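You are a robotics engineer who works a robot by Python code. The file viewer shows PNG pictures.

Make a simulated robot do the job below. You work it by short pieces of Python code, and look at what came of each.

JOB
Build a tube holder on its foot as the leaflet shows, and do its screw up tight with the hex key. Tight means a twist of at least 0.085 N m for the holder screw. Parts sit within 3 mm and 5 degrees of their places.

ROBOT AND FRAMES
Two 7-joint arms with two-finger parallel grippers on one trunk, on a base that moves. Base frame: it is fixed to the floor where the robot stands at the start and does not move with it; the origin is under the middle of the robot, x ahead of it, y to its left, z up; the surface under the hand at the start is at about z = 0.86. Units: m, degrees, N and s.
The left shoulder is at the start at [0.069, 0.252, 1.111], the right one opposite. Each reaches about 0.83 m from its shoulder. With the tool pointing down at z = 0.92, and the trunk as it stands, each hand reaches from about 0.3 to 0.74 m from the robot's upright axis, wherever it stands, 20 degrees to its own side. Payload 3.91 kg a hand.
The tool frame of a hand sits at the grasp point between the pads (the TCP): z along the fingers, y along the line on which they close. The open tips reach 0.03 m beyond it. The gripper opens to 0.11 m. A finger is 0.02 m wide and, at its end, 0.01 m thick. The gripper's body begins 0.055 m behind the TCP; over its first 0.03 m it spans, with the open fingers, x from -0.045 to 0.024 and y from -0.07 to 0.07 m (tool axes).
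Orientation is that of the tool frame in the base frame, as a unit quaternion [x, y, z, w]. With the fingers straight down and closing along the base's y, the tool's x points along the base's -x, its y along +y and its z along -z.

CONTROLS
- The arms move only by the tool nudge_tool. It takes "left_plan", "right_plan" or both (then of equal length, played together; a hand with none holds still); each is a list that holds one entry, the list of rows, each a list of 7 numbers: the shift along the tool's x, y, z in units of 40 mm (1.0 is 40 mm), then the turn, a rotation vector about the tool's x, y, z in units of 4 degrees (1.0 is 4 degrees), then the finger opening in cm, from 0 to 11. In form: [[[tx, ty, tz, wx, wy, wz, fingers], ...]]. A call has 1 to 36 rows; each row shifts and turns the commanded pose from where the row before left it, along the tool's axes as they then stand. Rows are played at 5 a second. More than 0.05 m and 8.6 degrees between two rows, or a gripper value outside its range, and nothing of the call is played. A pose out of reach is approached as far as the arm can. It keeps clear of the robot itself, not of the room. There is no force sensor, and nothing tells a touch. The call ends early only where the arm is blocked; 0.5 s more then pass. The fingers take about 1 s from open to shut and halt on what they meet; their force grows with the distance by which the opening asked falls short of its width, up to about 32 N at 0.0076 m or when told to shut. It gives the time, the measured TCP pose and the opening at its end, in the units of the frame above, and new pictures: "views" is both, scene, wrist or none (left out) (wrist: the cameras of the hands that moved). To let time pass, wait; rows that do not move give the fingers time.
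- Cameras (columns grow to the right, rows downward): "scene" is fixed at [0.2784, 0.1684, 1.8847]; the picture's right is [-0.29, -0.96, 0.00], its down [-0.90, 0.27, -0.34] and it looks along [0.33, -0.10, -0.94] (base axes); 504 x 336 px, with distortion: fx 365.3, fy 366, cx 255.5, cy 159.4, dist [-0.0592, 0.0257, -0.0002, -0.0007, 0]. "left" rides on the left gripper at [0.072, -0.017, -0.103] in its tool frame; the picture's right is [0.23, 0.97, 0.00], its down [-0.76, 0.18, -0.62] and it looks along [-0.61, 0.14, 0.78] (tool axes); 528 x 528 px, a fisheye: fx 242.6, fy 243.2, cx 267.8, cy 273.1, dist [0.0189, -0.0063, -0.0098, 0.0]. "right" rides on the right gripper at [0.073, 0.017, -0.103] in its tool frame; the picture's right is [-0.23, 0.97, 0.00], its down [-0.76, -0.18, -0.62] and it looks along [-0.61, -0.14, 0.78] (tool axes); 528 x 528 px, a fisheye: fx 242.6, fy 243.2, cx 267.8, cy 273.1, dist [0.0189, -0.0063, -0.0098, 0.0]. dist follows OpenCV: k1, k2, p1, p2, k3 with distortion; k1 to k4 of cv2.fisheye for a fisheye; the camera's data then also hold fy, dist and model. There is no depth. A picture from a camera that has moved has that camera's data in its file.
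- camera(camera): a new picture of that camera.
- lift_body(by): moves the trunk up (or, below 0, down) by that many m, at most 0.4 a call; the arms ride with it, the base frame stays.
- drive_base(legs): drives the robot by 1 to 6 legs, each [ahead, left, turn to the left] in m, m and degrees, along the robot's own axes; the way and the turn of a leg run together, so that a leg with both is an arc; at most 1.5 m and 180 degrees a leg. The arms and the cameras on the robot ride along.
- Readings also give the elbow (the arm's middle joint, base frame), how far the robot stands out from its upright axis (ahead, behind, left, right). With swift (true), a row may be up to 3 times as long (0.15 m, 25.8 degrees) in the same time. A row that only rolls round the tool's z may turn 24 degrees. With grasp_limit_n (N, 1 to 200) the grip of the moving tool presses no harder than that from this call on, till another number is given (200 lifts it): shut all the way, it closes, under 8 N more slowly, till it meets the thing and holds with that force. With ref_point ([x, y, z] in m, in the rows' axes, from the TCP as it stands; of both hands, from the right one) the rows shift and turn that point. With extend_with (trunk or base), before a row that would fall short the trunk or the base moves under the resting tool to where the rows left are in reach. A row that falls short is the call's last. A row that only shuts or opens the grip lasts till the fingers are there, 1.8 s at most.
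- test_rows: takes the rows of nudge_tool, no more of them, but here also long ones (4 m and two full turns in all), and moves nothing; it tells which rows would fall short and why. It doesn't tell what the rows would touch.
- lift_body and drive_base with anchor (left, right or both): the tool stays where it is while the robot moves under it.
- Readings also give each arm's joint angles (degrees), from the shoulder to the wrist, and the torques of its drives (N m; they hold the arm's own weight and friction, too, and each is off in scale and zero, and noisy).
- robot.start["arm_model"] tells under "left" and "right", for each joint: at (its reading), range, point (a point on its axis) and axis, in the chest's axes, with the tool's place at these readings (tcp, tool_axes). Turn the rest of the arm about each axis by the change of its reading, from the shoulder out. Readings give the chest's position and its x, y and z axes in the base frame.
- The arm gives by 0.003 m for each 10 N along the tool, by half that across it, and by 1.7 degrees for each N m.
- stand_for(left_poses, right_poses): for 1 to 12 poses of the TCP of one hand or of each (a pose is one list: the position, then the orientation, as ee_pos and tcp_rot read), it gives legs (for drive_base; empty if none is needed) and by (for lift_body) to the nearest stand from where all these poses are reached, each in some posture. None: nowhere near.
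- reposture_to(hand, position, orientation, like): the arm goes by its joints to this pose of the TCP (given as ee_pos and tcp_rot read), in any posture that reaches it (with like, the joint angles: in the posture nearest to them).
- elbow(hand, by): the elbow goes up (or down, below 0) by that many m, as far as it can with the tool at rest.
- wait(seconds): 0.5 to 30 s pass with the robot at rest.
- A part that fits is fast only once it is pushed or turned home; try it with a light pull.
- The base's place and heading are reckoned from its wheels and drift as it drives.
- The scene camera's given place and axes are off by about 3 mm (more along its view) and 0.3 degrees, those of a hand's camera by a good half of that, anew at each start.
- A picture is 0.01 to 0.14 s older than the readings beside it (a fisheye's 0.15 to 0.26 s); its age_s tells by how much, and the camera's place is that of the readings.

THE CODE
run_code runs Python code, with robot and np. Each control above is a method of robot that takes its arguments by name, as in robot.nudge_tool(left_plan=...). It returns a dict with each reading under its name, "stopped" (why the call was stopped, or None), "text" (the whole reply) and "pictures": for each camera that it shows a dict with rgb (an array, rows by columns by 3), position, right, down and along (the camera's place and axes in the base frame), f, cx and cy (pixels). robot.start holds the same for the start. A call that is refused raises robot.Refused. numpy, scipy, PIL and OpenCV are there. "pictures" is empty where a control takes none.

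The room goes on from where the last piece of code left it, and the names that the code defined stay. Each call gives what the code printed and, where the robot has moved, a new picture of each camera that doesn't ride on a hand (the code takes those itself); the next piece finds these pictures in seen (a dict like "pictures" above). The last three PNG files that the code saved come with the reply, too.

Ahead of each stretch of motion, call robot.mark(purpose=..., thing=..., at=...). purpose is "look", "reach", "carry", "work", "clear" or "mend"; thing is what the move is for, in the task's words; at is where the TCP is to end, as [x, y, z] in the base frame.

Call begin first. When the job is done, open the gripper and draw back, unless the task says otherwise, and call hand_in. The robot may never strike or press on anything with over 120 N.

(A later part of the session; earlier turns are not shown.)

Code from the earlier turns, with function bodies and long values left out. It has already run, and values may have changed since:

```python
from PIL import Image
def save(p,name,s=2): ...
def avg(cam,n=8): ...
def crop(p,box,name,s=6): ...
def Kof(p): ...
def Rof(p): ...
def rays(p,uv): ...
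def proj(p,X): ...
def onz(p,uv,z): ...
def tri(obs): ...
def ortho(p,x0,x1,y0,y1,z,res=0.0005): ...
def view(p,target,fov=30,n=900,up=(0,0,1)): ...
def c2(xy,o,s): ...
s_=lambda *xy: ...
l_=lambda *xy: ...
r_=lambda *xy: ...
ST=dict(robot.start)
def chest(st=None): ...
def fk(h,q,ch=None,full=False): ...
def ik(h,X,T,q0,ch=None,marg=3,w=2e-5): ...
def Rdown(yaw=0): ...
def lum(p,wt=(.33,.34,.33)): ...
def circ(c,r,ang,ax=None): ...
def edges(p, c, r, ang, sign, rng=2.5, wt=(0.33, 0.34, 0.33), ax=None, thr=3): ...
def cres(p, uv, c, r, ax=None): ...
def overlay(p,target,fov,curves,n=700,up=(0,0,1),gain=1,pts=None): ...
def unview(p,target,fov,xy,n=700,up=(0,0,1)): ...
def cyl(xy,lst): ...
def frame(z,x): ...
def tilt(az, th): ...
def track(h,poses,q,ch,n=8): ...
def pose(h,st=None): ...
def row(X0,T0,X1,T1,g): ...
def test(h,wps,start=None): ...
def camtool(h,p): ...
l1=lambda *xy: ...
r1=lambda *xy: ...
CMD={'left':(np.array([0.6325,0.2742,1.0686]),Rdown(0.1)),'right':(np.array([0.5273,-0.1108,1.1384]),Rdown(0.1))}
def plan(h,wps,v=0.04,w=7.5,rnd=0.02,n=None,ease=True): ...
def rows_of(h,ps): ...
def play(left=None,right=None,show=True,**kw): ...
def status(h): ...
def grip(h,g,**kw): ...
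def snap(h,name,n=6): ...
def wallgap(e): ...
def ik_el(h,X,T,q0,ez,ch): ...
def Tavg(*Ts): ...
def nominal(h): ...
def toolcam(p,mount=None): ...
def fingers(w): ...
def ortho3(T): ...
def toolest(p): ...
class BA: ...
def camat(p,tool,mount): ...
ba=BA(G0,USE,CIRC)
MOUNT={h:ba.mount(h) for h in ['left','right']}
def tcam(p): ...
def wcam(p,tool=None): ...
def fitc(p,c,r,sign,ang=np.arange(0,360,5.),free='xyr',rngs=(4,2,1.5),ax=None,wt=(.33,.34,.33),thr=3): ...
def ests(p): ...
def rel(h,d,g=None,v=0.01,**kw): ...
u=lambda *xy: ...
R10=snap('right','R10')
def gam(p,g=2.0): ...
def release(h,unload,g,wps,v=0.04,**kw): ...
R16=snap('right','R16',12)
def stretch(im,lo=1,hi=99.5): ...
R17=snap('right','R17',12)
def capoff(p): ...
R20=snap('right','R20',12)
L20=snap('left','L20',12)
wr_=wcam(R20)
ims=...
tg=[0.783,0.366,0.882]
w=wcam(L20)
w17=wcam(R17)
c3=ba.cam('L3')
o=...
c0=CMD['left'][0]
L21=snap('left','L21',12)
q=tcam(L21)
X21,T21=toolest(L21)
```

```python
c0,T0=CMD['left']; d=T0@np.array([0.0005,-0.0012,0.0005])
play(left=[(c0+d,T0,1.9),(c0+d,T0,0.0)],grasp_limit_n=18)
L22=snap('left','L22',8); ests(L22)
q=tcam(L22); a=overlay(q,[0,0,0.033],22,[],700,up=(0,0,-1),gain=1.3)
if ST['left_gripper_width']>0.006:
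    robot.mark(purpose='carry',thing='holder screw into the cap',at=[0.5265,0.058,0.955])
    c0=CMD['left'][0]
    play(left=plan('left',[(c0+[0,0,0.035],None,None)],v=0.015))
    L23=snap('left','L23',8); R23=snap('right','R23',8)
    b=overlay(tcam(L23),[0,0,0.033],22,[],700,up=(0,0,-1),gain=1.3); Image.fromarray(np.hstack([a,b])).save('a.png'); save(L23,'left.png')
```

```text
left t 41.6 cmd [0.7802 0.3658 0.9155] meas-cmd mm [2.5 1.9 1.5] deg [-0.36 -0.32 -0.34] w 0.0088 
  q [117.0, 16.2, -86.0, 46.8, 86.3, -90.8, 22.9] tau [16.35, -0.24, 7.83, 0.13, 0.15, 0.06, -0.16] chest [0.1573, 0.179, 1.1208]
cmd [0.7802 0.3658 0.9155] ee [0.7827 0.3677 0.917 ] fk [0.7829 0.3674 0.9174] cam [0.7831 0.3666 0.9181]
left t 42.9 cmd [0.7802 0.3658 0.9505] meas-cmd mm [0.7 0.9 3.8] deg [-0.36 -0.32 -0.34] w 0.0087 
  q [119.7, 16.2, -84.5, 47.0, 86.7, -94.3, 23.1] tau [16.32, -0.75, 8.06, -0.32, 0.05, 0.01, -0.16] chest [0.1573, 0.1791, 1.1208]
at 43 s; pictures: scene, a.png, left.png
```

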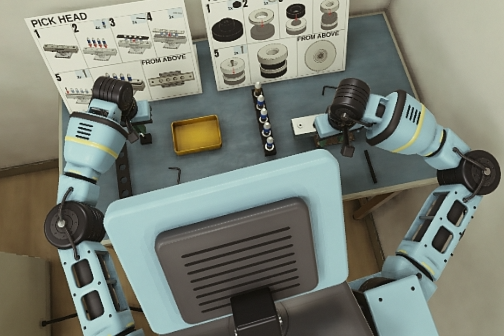

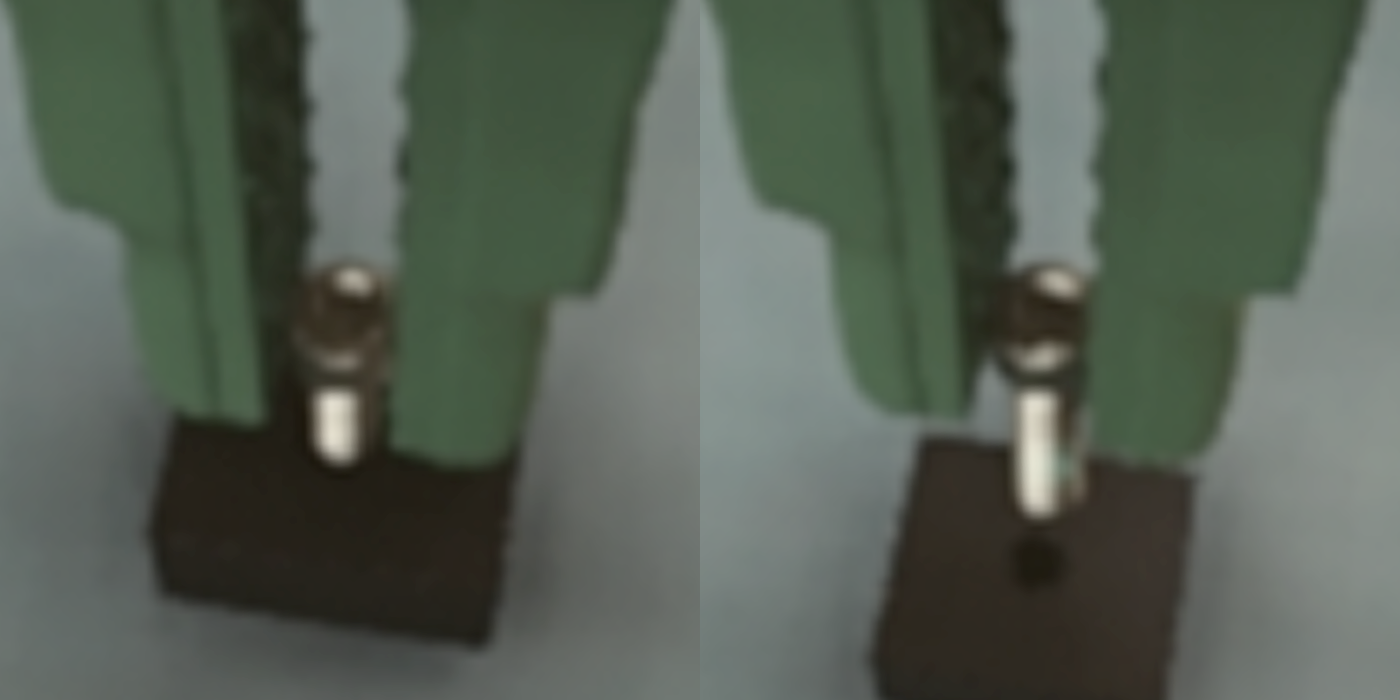

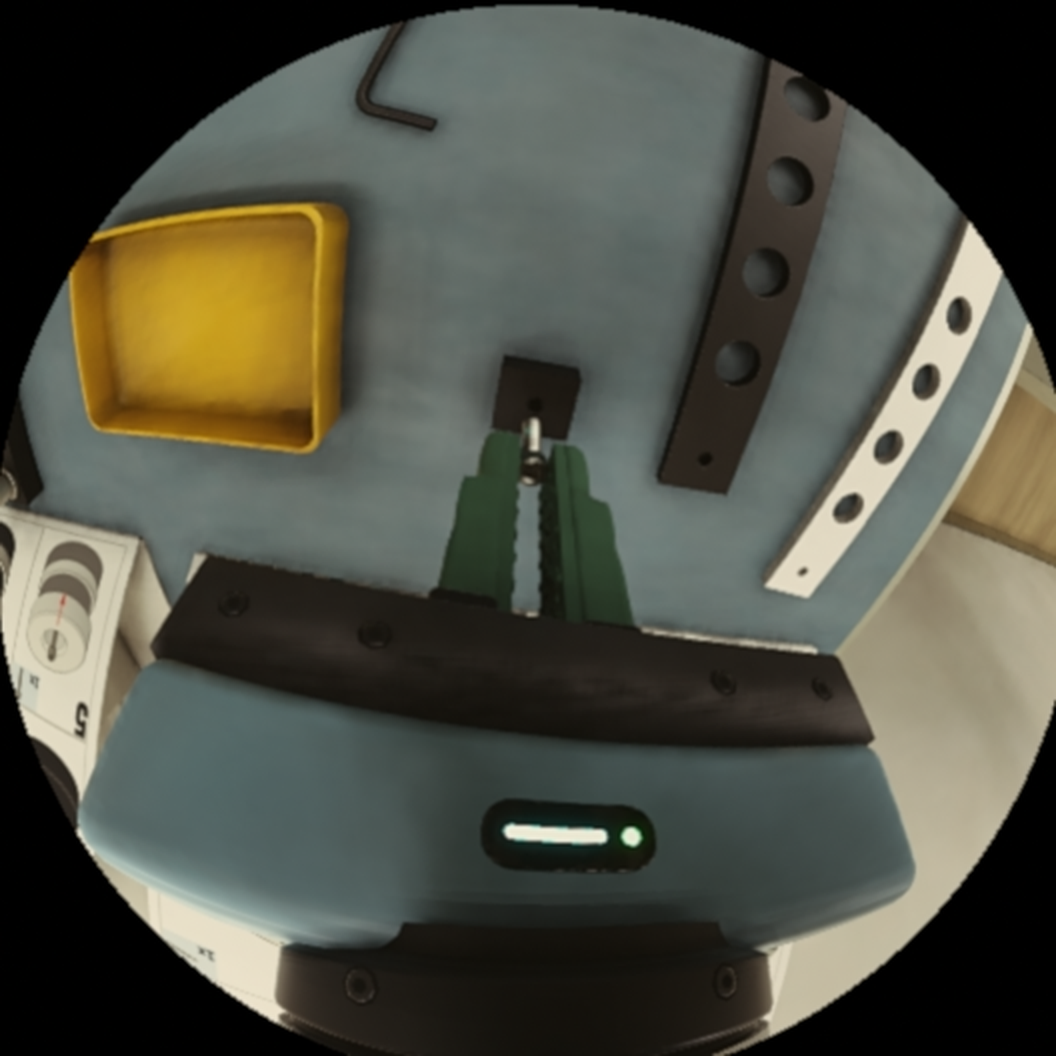

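```python
X,T=toolest(L23); off=CMD['left'][0]-X; print(off)
play(left=plan('left',[([0.72,0.29,0.995],None,None),([0.535,0.075,1.005],Rdown(0),None),([0.5262,0.0575,0.985],None,None)],v=0.038,rnd=0.02))
L24=snap('left','L24',10); R24=snap('right','R24',10); ests(L24); ests(R24)
wl=wcam(L24); wr_=wcam(R24); tg=[0.5265,0.058,0.935]
Image.fromarray(np.hstack([overlay(wl,tg,24,[],850,gain=1.3),overlay(wr_,tg,18,[],850,gain=1.3)])).save('a.png')
```

```text
[-0.001  -0.001  -0.0026]
left t 45.9 cmd [0.5262 0.0575 0.985 ] meas-cmd mm [-2.2  3.5  2.8] deg [-0.23 -0.11 -0.23] w 0.0087 
  q [122.1, -6.2, -82.9, 84.8, 92.7, -96.7, 91.0] tau [12.09, 0.6, 11.17, -0.43, 0.02, 0.18, -0.19] chest [0.1567, 0.1779, 1.1252]
cmd [0.5262 0.0575 0.985 ] ee [0.524  0.061  0.9878] fk [0.5248 0.0599 0.9881] cam [0.524  0.0611 0.9882]
cmd [ 0.58  -0.125  1.02 ] ee [ 0.5789 -0.1247  1.0206] fk [ 0.5788 -0.1259  1.0202] cam [ 0.579  -0.125   1.0206]
at 46 s; pictures: scene, a.png
```

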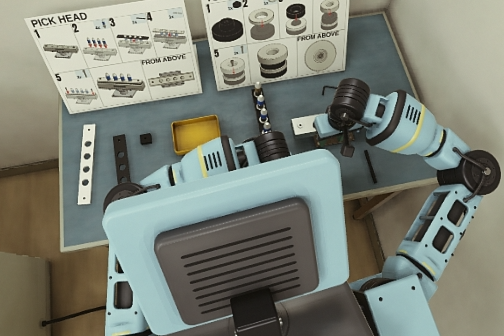

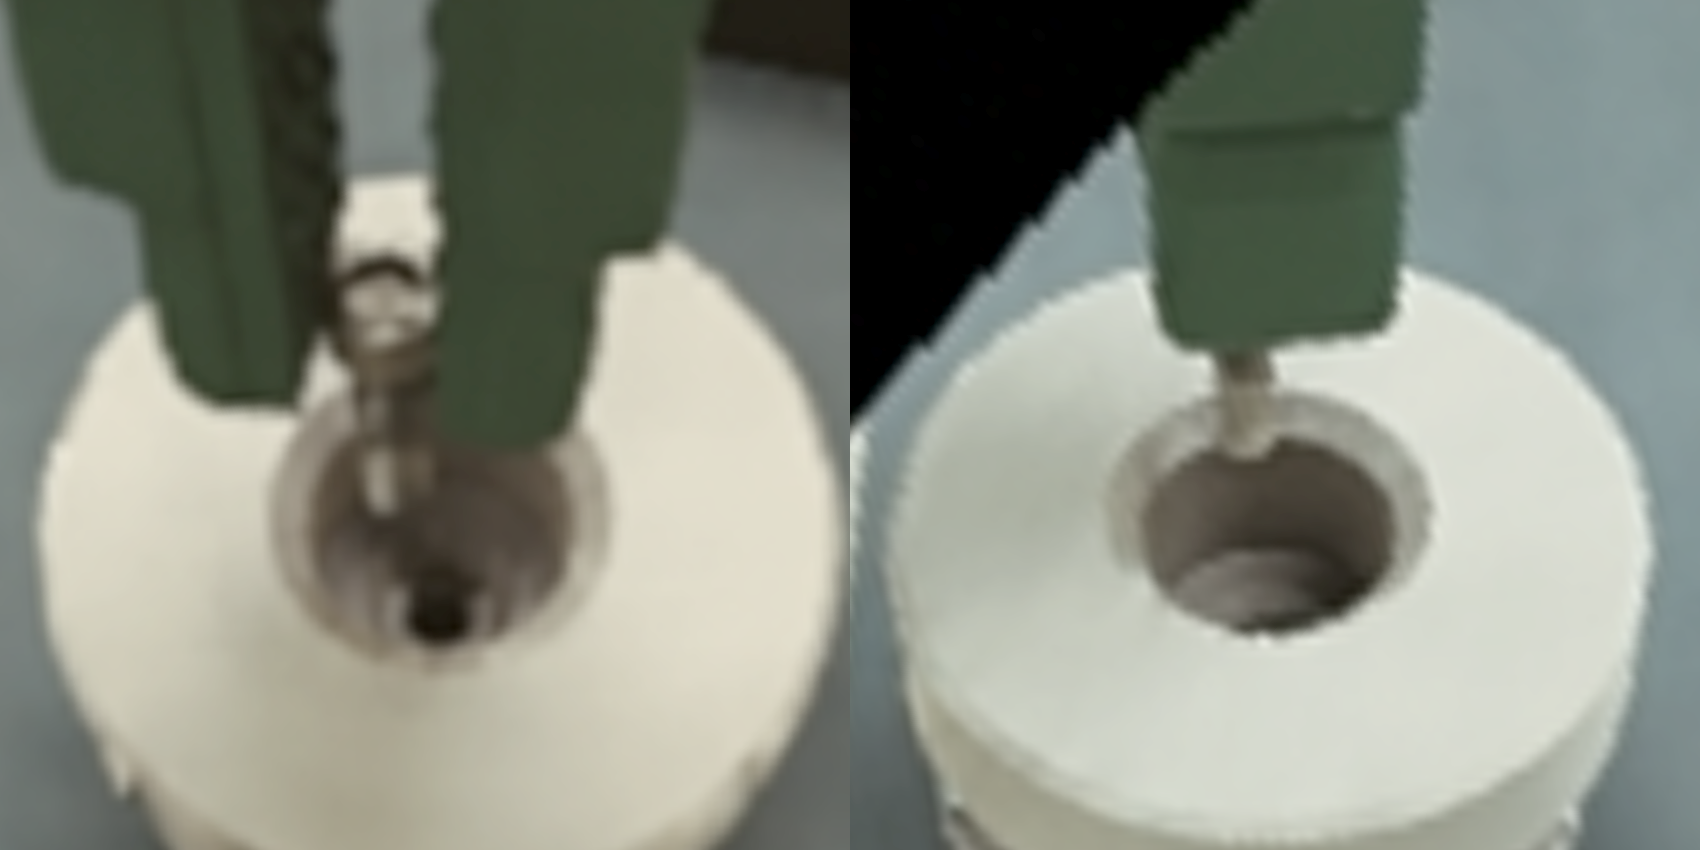

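```python
bl=fitc(wl,[0.5265,0.057,0.920],0.0123,1,ang=np.arange(75,286,5.),free='xyr',thr=1.5); br_=fitc(wr_,[0.5265,0.058,0.920],0.0123,1,free='xyr',thr=1.5)
print(bl[:3],br_[:3])
C,e=tri([(wl,proj(wl,bl[0][:3])[0]),(wr_,proj(wr_,br_[0][:3])[0])]); print('bore',C,e)
tip,e=tri([(wl,unview(wl,tg,24,[(397,490)],850)[0]),(wr_,unview(wr_,tg,18,[(400,441)],850)[0])]); print('tip',tip,e)
X24,T24=toolest(L24); print('tip in tool',T24.T@(tip-X24),'offset',(C-tip)*1000)
print('shank upper',onz(wr_,unview(wr_,tg,18,[(393,355)],850),0.947), 'head',onz(tcam(L24),unview(wl,tg,24,[(386,300)],850),0.025))
ax=[np.array([[C[0],C[1],z] for z in np.arange(0.885,0.97,0.002)])]+cyl(C[:2],[(.0123,C[2]),(.0158,C[2]+.003),(.0033,0.8925)])
Image.fromarray(np.hstack([overlay(wl,tg,24,ax,850,gain=1.3),overlay(wr_,tg,18,ax,850,gain=1.3)])).save('a.png')
```

```text
(array([0.5242, 0.0561, 0.92  , 0.0123]), 37, 0.17) (array([0.5258, 0.0573, 0.92  , 0.0126]), 68, 0.06)
bore [0.5249 0.0564 0.9203] [np.float64(0.9), np.float64(0.9)]
tip [0.5235 0.0603 0.9295] [np.float64(1.1), np.float64(1.1)]
tip in tool [ 0.0008 -0.0001  0.0585] offset [ 1.4168 -3.8074 -9.1665]
shank upper [[0.5234 0.056  0.947 ]] head [[ 0.0018 -0.0003  0.025 ]]
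at 46 s; pictures: a.png
```

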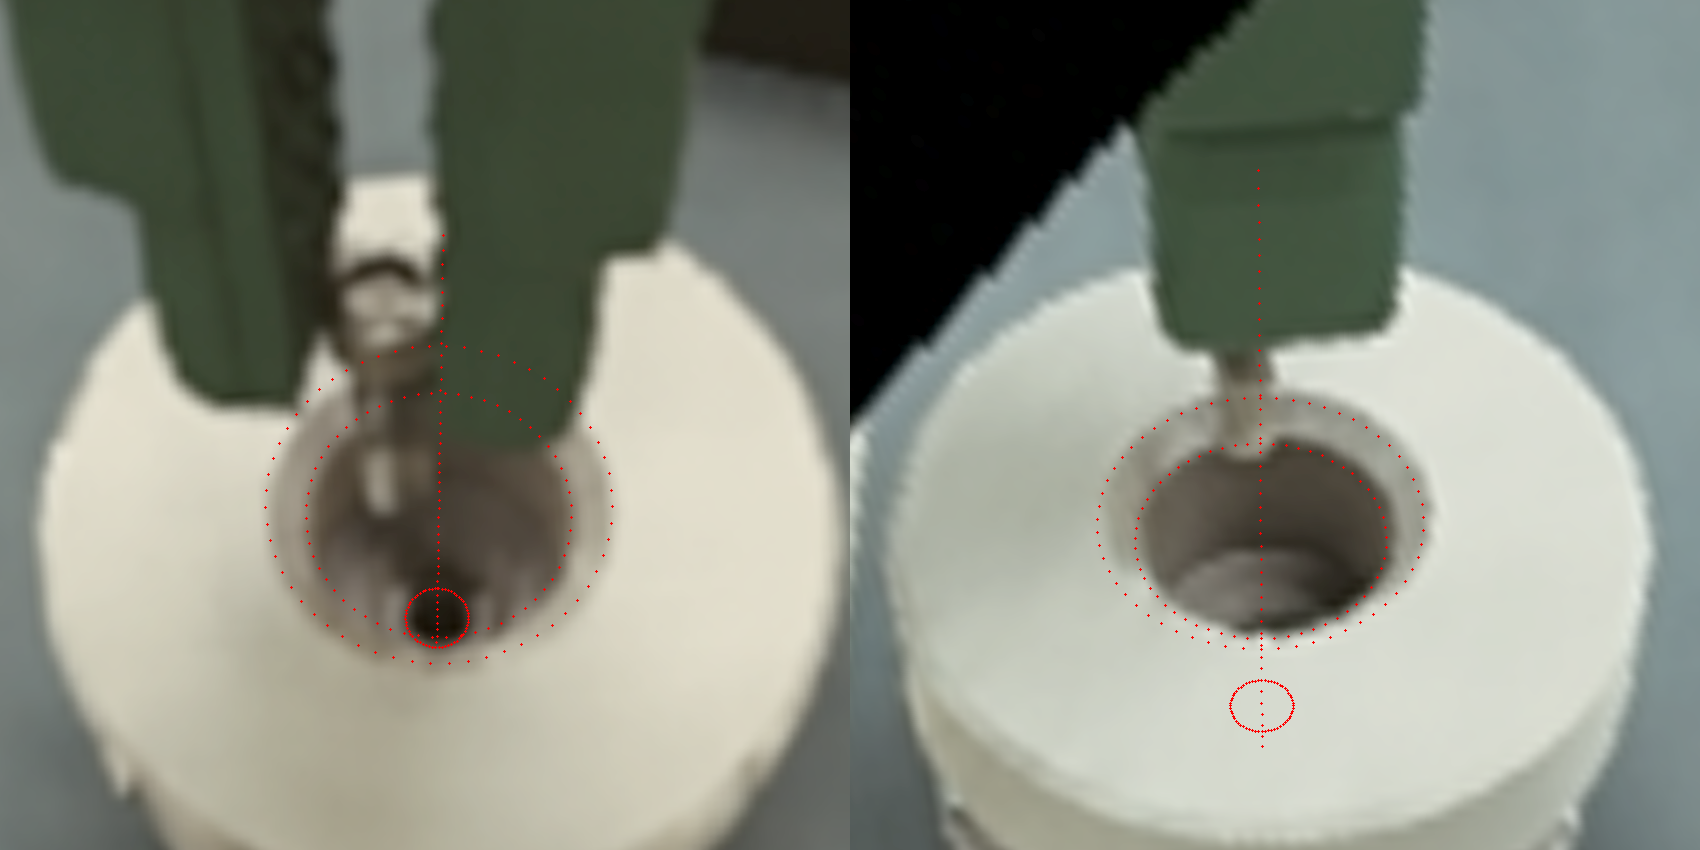

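```python
c0=CMD['left'][0]
play(left=plan('left',[(c0+[0.0018,-0.0038,-0.006],None,None),(c0+[0.0018,-0.0038,-0.022],None,None)],v=0.009,rnd=0.002))
L25=snap('left','L25',10); R25=snap('right','R25',10); ests(L25)
wl=wcam(L25); wr_=wcam(R25); tg=[0.5265,0.058,0.925]; X25,T25=toolest(L25)
bl=fitc(wl,[0.5245,0.056,0.923],0.0372,-1,ang=np.r_[np.arange(40,100,4.),np.arange(-100,-40,4.)],free='xy',thr=1.5); print(bl[:3])
w24=wcam(L24); print(fitc(w24,[0.5245,0.056,0.923],0.0372,-1,ang=np.r_[np.arange(40,100,4.),np.arange(-100,-40,4.)],free='xy',thr=1.5)[:3])
print('tip',X25+T25@[0.0008,-0.0001,0.0585],'head',X25+T25@[0.0015,-0.0002,0.025])
Image.fromarray(np.hstack([overlay(wl,tg,24,[],850,gain=1.3),overlay(wr_,tg,18,[],850,gain=1.3)])).save('a.png')
```

```text
left t 47.3 cmd [0.528  0.0537 0.963 ] meas-cmd mm [1.1 2.7 1.4] deg [-0.23 -0.11 -0.23] w 0.0087 
  q [120.0, -6.9, -84.6, 83.7, 90.6, -95.0, 90.2] tau [11.96, 0.95, 10.6, -0.21, 0.07, 0.06, -0.25] chest [0.1567, 0.1779, 1.1252]
cmd [0.528  0.0537 0.963 ] ee [0.5291 0.0564 0.9644] fk [0.5285 0.0548 0.9654] cam [0.5293 0.0551 0.9647]
(array([0.5234, 0.0567, 0.923 , 0.0372]), 23, 0.54)
(array([0.5216, 0.056 , 0.923 , 0.0372]), 21, 0.56)
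tip [0.5283 0.0549 0.9063] head [0.5275 0.055  0.9398]
at 47 s; pictures: scene, a.png
```

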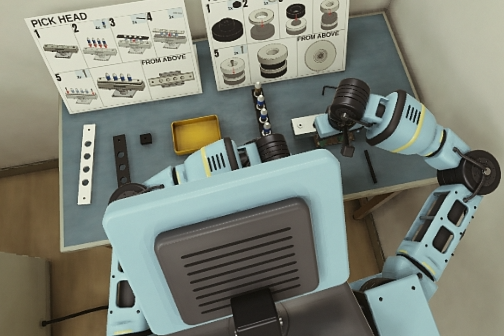

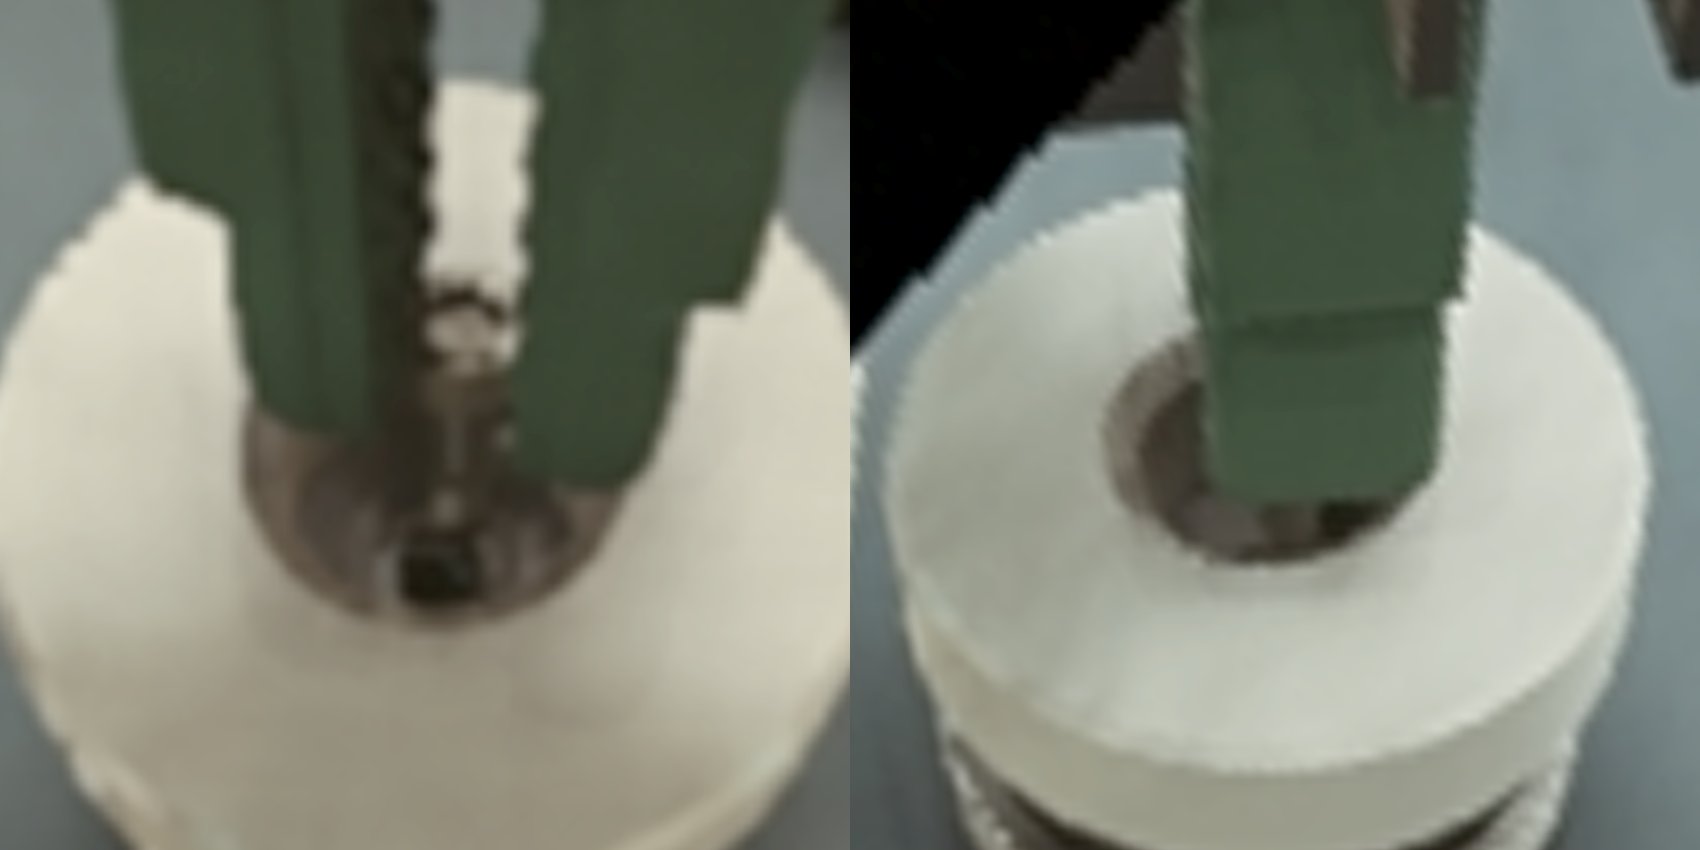

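```python
c0=CMD['left'][0]
play(left=plan('left',[(c0+[-0.0017,0.0013,-0.004],None,None)],v=0.004,ease=False))
L26=snap('left','L26',10); R26=snap('right','R26',10); ests(L26)
wl=wcam(L26); wr_=wcam(R26); X26,T26=toolest(L26)
print('tip',X26+T26@[0.0008,-0.0001,0.0585],'head',X26+T26@[0.0015,-0.0002,0.025])
Image.fromarray(np.hstack([overlay(wl,tg,24,[],850,gain=1.6),overlay(wr_,tg,18,[],850,gain=1.3)])).save('a.png')
```

```text
left t 48.0 cmd [0.5263 0.055  0.959 ] meas-cmd mm [0.3 1.2 1.8] deg [-0.23 -0.11 -0.23] w 0.0087 
  q [119.6, -6.8, -84.9, 84.2, 90.3, -94.7, 90.6] tau [12.72, -0.17, 11.01, -0.02, 0.19, 0.07, -0.12] chest [0.1567, 0.178, 1.1252]
cmd [0.5263 0.055  0.959 ] ee [0.5266 0.0562 0.9608] fk [0.5266 0.0551 0.9612] cam [0.5262 0.0574 0.9612]
tip [0.5258 0.0557 0.9026] head [0.525  0.0558 0.9361]
at 48 s; pictures: scene, a.png
```

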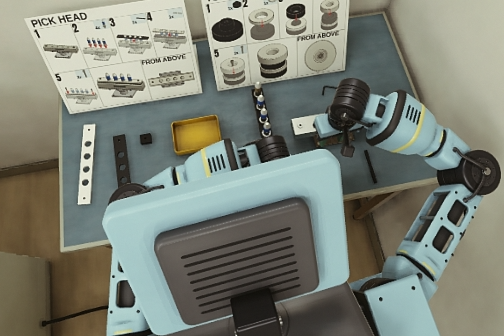

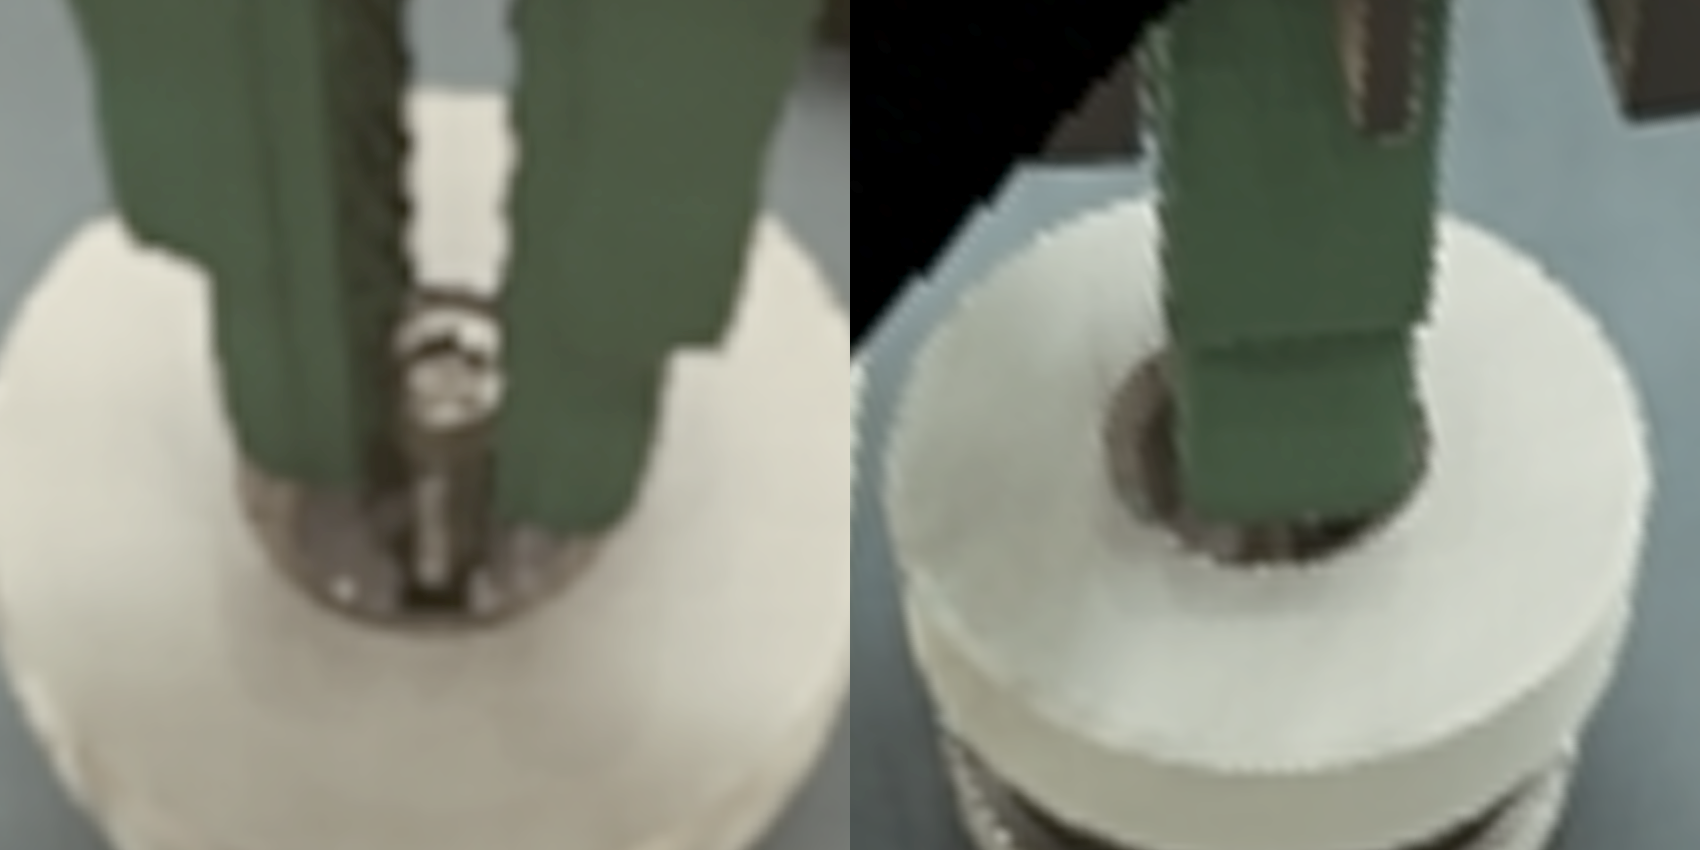

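```python
c0=CMD['left'][0]
play(left=plan('left',[(c0+[0,0.0005,-0.0078],None,None)],v=0.004,ease=False))
L27=snap('left','L27',10); R27=snap('right','R27',10); ests(L27)
wl=wcam(L27); wr_=wcam(R27); X27,T27=toolest(L27)
print('tip',X27+T27@[0.0008,-0.0001,0.0585],'head',X27+T27@[0.0015,-0.0002,0.025])
Image.fromarray(np.hstack([overlay(wl,tg,24,[],850,gain=1.6),overlay(wr_,tg,18,[],850,gain=1.3)])).save('a.png')
```

```text
left t 48.9 cmd [0.5263 0.0555 0.9512] meas-cmd mm [-0.3  3.5  5.1] deg [-0.23 -0.11 -0.23] w 0.0087 
  q [119.5, -6.4, -86.1, 84.6, 90.5, -93.6, 90.6] tau [10.89, -0.67, 7.79, -0.06, 0.21, -0.15, -0.17] chest [0.1552, 0.1797, 1.1266]
cmd [0.5263 0.0555 0.9512] ee [0.526  0.059  0.9563] fk [0.5256 0.0589 0.956 ] cam [0.5263 0.0587 0.9555]
tip [0.5253 0.0584 0.8974] head [0.5245 0.0585 0.9309]
at 49 s; pictures: scene, a.png
```

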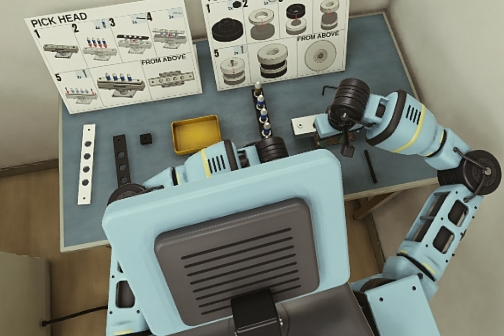

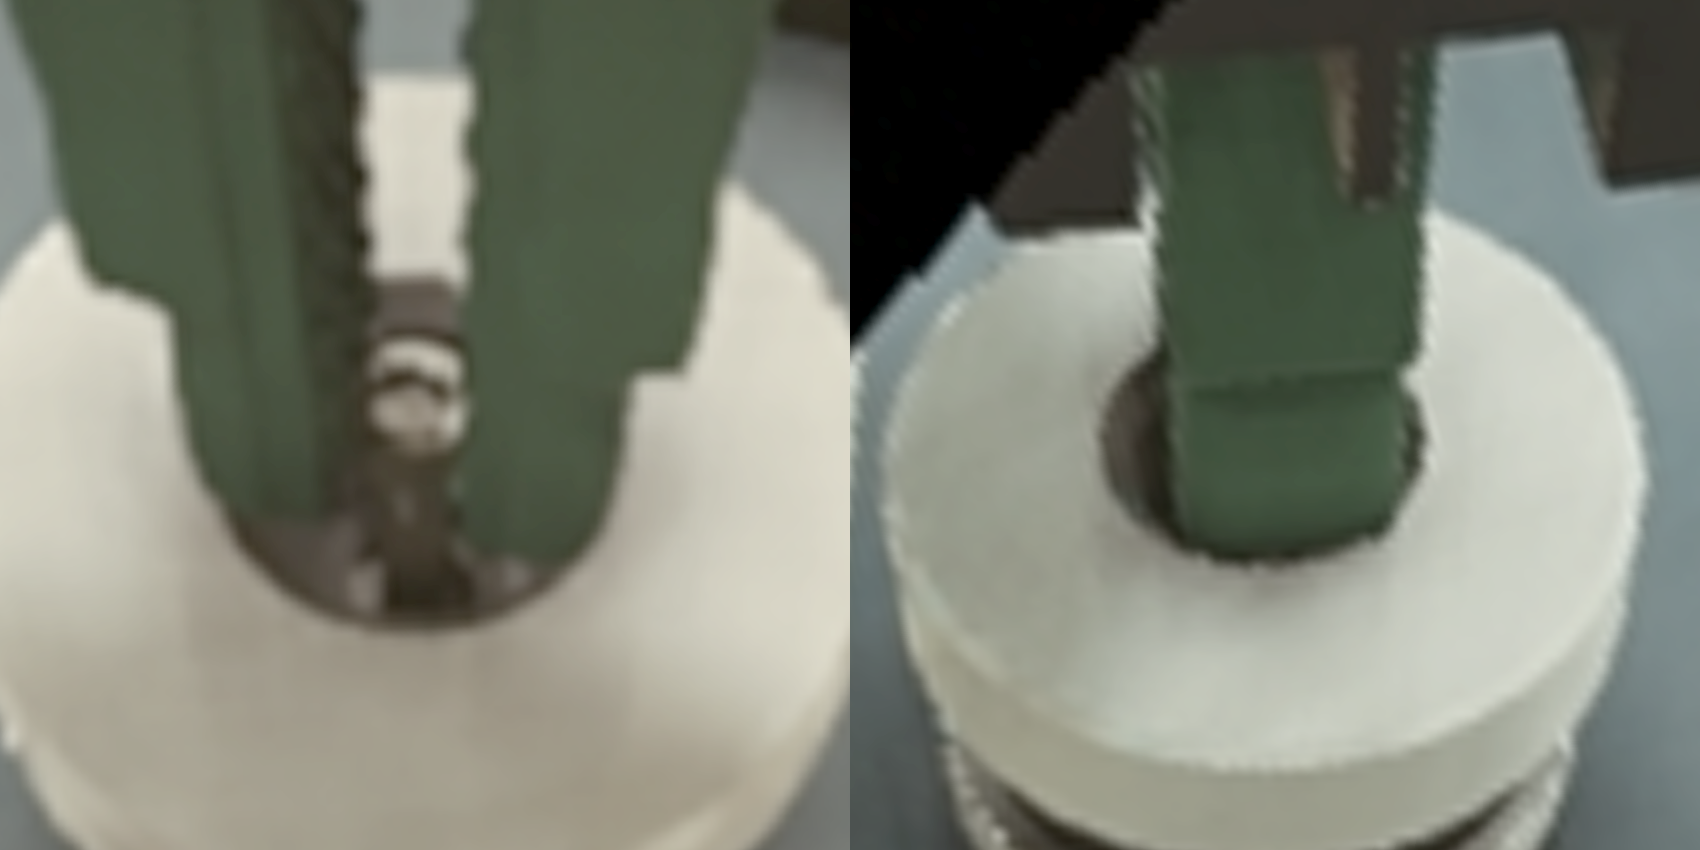

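```python
def axisov(p,C,ztop,fov,n=800,prof=None,gain=1.6,up=(0,0,1),sgn=-1):
    cur=[circ([C[0],C[1],ztop+sgn*d],r,np.arange(0,360,12.)) for r,d in prof]
    return overlay(p,[C[0],C[1],ztop+sgn*0.016],fov,cur,n,gain=gain,up=up)
w10=wcam(R10); c10=fitc(w10,[0.7719,-0.0922,0.8857],0.0123,1,free='xyr',thr=1.5); print(c10[:3])
prof=[(.0124,.003),(.0033,.026),(.0055,.026)]
a=axisov(w10,c10[0],0.8887,8,prof=prof); b=axisov(tcam(R16),[-0.003,-0.0002],0.017,14,prof=prof,up=(0,0,-1),sgn=1)
c=axisov(wcam(L24),[0.5242,0.0561],0.923,11,prof=prof,gain=2); d=overlay(wcam(L27),[0.5255,0.0575,0.91],14,[],800,gain=2.2)
Image.fromarray(np.vstack([np.hstack([a,b]),np.hstack([c,d])])).save('a.png')
for p in (R24,R25,R26,R27): print(fitc(camat(p,toolest(R24),MOUNT['right']),[0.5258,0.0573,0.9215],0.0372,-1,ang=np.r_[np.arange(-30,40,3.),np.arange(150,215,3.)],free='xy',rngs=(2,1.5))[:3])
```

```text
(array([ 0.7724, -0.0923,  0.8857,  0.0126]), 72, 0.1)
(array([0.5259, 0.0575, 0.9215, 0.0372]), 45, 0.14)
(array([0.5258, 0.0578, 0.9215, 0.0372]), 45, 0.13)
(array([0.5259, 0.0578, 0.9215, 0.0372]), 45, 0.12)
(array([0.5258, 0.0576, 0.9215, 0.0372]), 44, 0.14)
at 49 s; pictures: a.png
```

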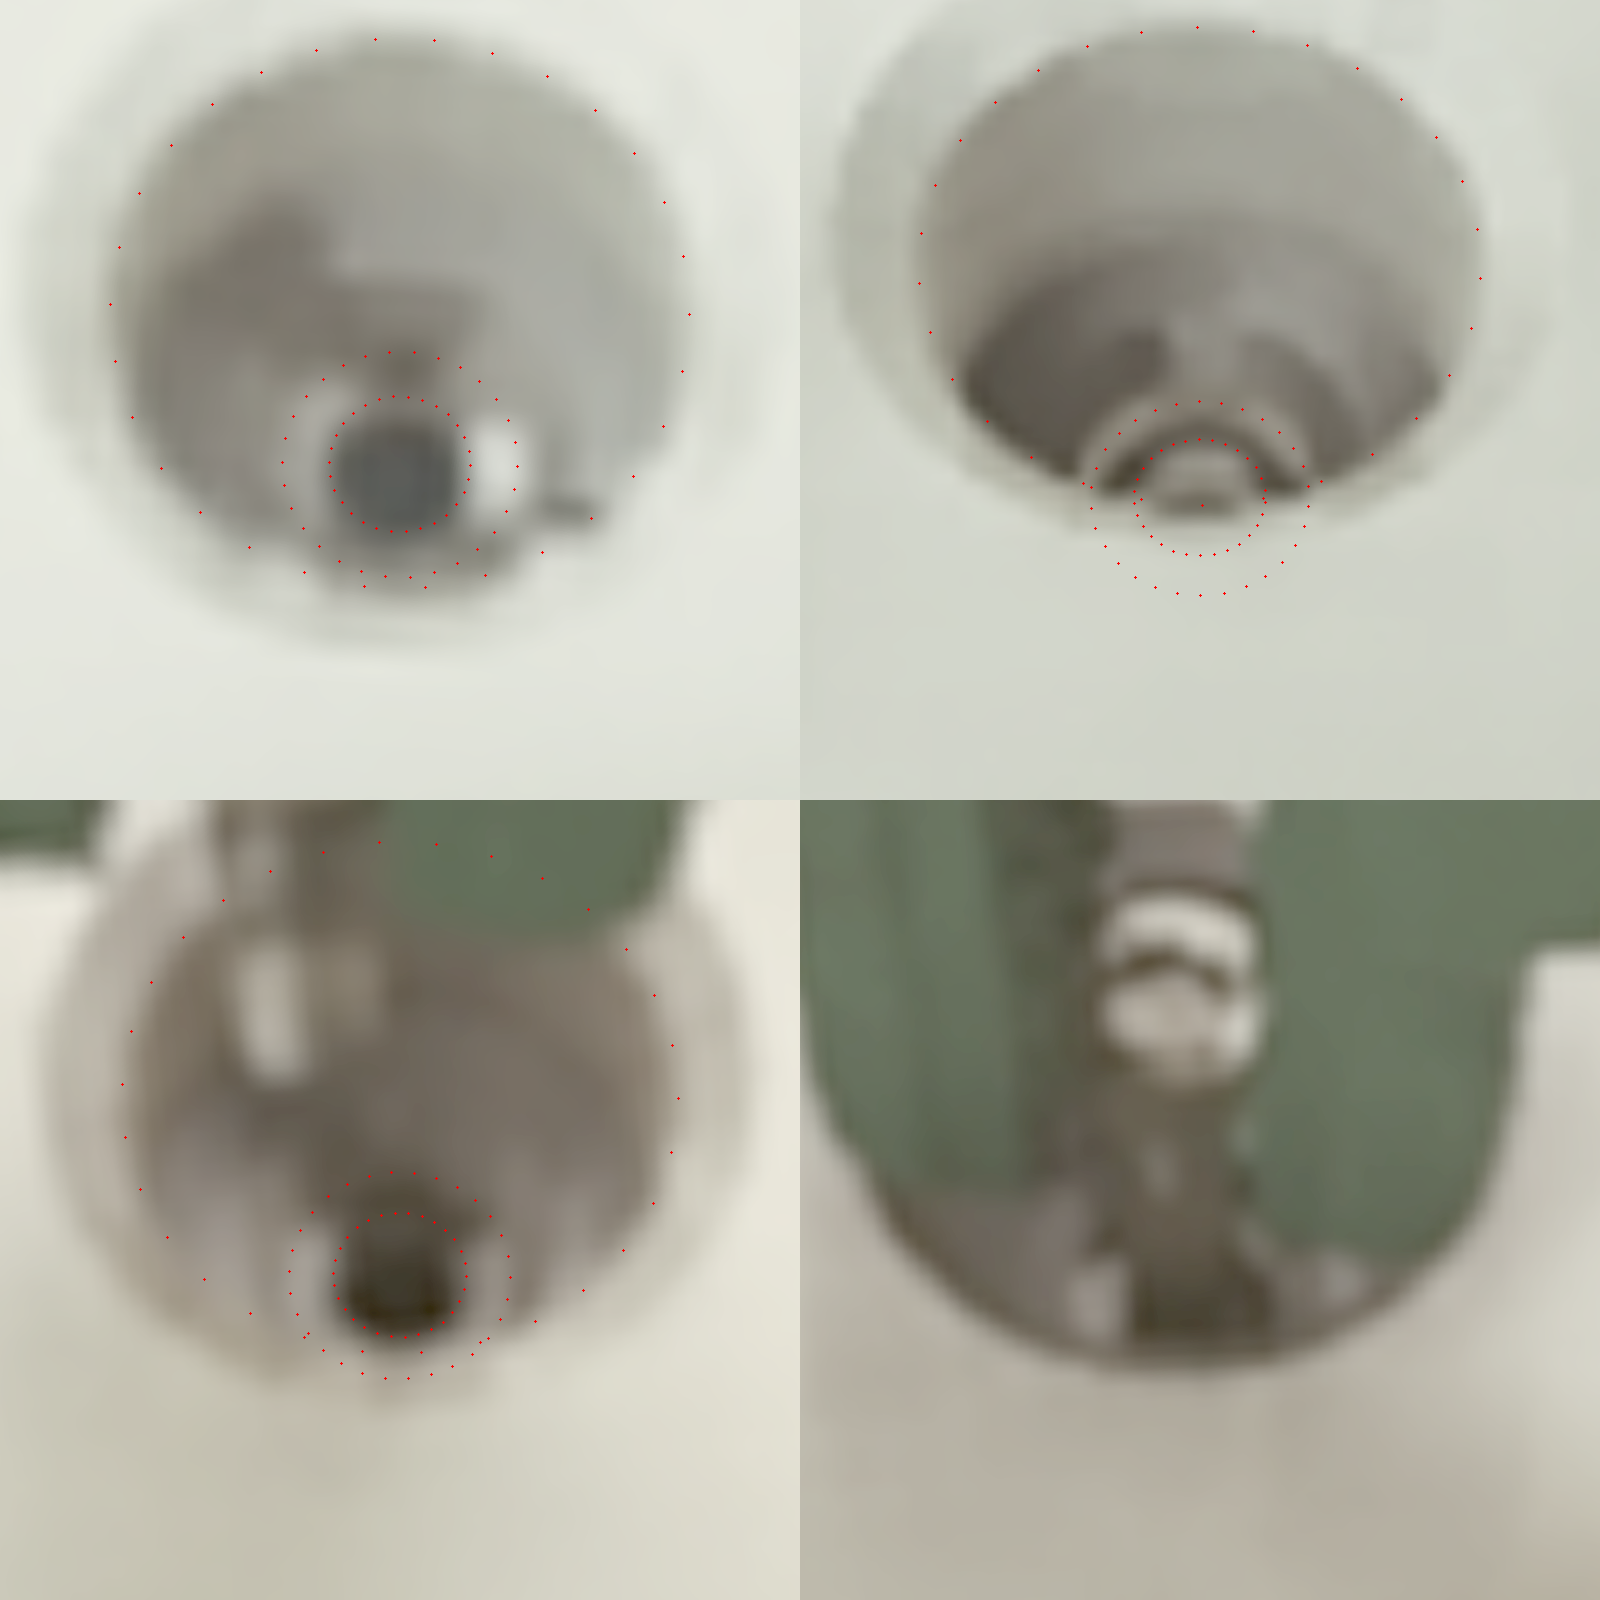

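```python
ims=[overlay(tcam(p),[0.001,0,0.036],13,[],560,up=(0,0,-1),gain=2.0) for p in (L24,L26,L27)]
def fmodel(X,T,w):
    out=[]
    for s in (1,-1):
        for y in (w/2,w/2+0.01):
            out+=[[x,s*y,0.03] for x in np.linspace(-.01,.01,9)]+[[sx*.01,s*y,z] for sx in (1,-1) for z in np.linspace(0.0,0.03,10)]
    return [X+np.array(out)@T.T]
ims2=[]
for pl,pr in ((L24,R24),(L26,R26),(L27,R27)):
    X,T=toolest(pl); ims2.append(overlay(wcam(pr),[0.5258,0.0575,0.935],13,fmodel(X,T,0.0087)+cyl((0.5258,0.0575),[(.0158,.923)]),560,gain=1.4))
Image.fromarray(np.vstack([np.hstack(ims),np.hstack(ims2)])).save('a.png')
```

```text
at 49 s; pictures: a.png
```

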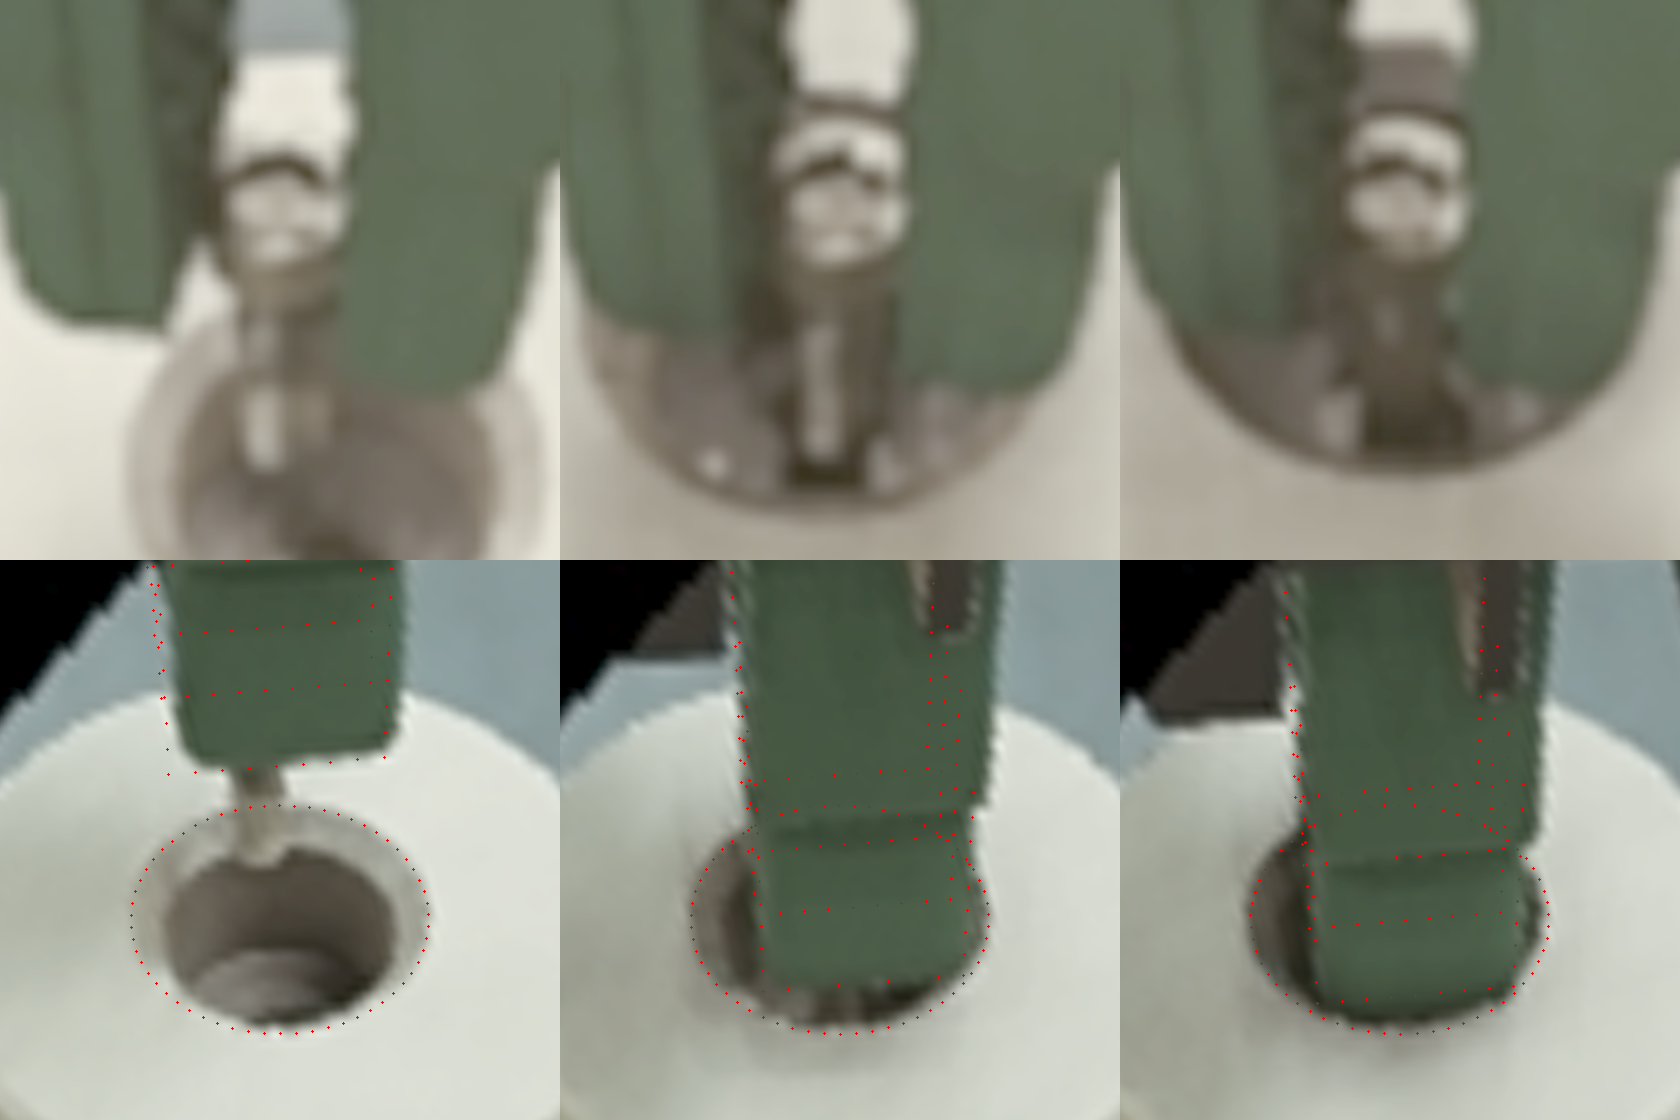

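```python
c0,T0=CMD['left']; c1=c0+[0,-0.0003,0.0028]
play(left=[(c1,T0,0.0),(c1,T0,1.3),(c1,T0,1.3)])
L28=snap('left','L28',10); R28=snap('right','R28',10); ests(L28)
ims=[overlay(tcam(p),[0.001,0,0.036],16,[],800,up=(0,0,-1),gain=2.0) for p in (L27,L28)]
Image.fromarray(np.hstack(ims)).save('a.png')
```

```text
left t 49.7 cmd [0.5263 0.0552 0.954 ] meas-cmd mm [1.6 2.6 1.7] deg [-0.11 -0.11 -0.23] w 0.0125 
  q [119.5, -6.6, -86.1, 84.3, 90.5, -93.7, 90.5] tau [11.24, -0.36, 10.81, -0.46, 0.05, 0.06, -0.14] chest [0.1555, 0.1797, 1.1265]
cmd [0.5263 0.0552 0.954 ] ee [0.5279 0.0578 0.9557] fk [0.5261 0.0581 0.9558] cam [0.5274 0.0582 0.9561]
at 50 s; pictures: scene, a.png
```

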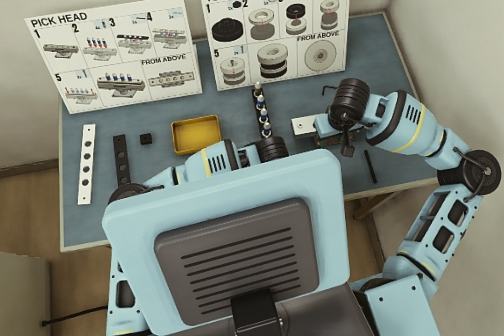

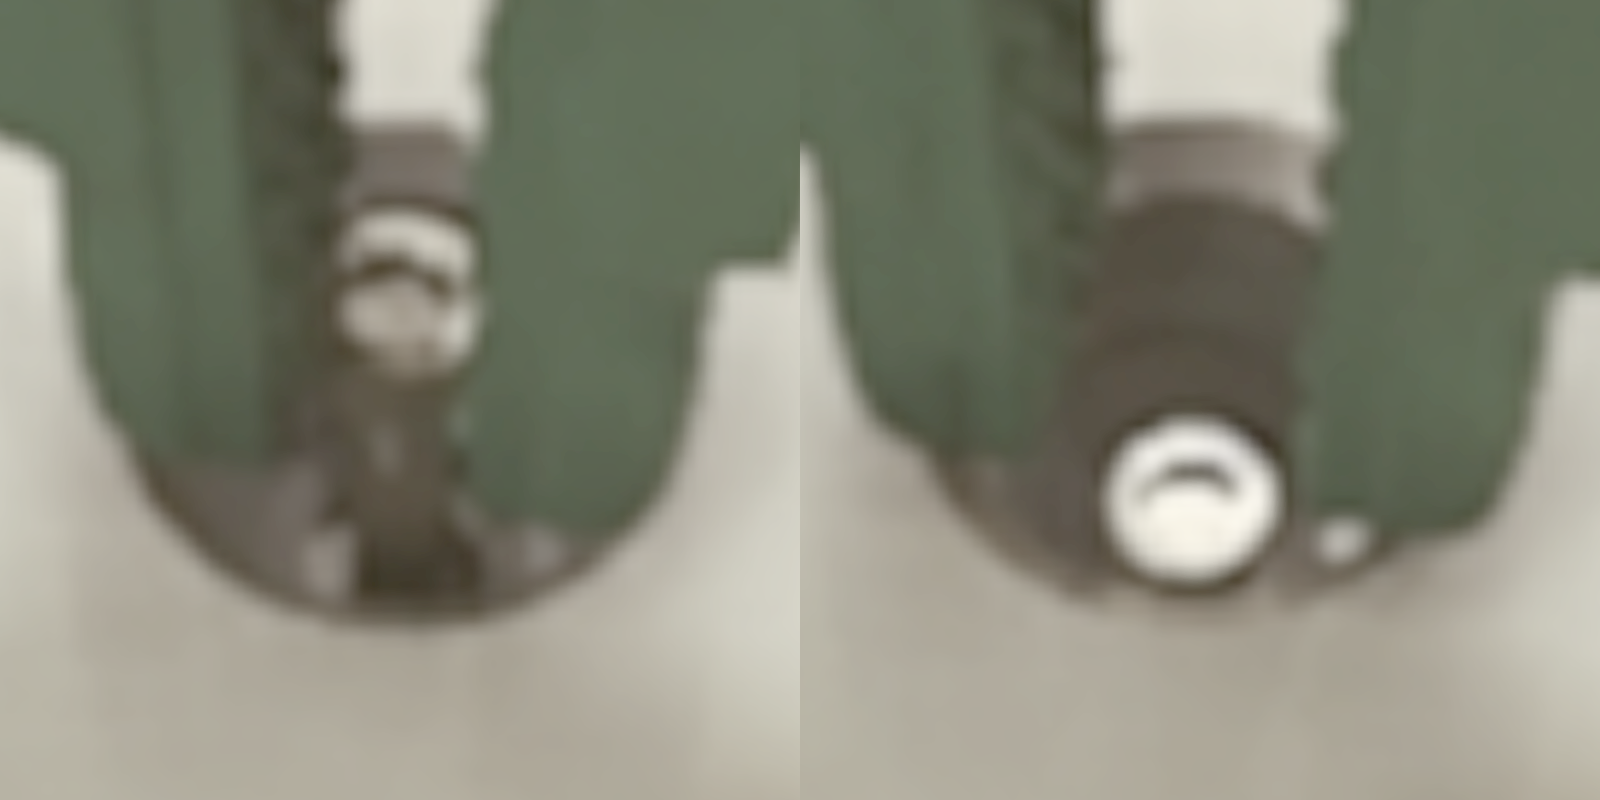

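```python
w=wcam(L28); X28,T28=toolest(L28)
for z in (0.904,0.908,0.912): print(fitc(w,[0.526-(z-0.908)*0.45,0.058,z],0.005,-1,ang=np.arange(0,360,10.),free='xyr',rngs=(4,2,1.5))[:3])
print('cap chamfer',fitc(w,[0.526,0.058,0.923],0.0158,1,ang=np.r_[np.arange(-18,19,3.),np.arange(160,215,3.)],free='xy',thr=1.5)[:3])
# key from earlier pictures
for k in ['L1','L3']:
    c=ba.cam(k); Image.fromarray(ortho(c,0.56,0.69,0.26,0.35,0.860,0.00015)).save(k+'.png')
a=np.hstack([ortho(p,0.56,0.69,0.26,0.35,0.860,0.00015)[:860,:598] for p in (ba.cam('L3'),wcam(L20),wcam(R17))])
Image.fromarray((255*(a/255.)**(1/1.5)).astype(np.uint8)).save('a.png')
import os; [os.remove(k+'.png') for k in ['L1','L3']]
```

```text
(array([0.5278, 0.0587, 0.904 , 0.0048]), 36, 0.0)
(array([0.5259, 0.0583, 0.908 , 0.0047]), 36, 0.0)
(array([0.524 , 0.0579, 0.912 , 0.0046]), 36, 0.0)
cap chamfer (array([0.5271, 0.0583, 0.923 , 0.0158]), 22, 0.1)
at 50 s; pictures: a.png
```

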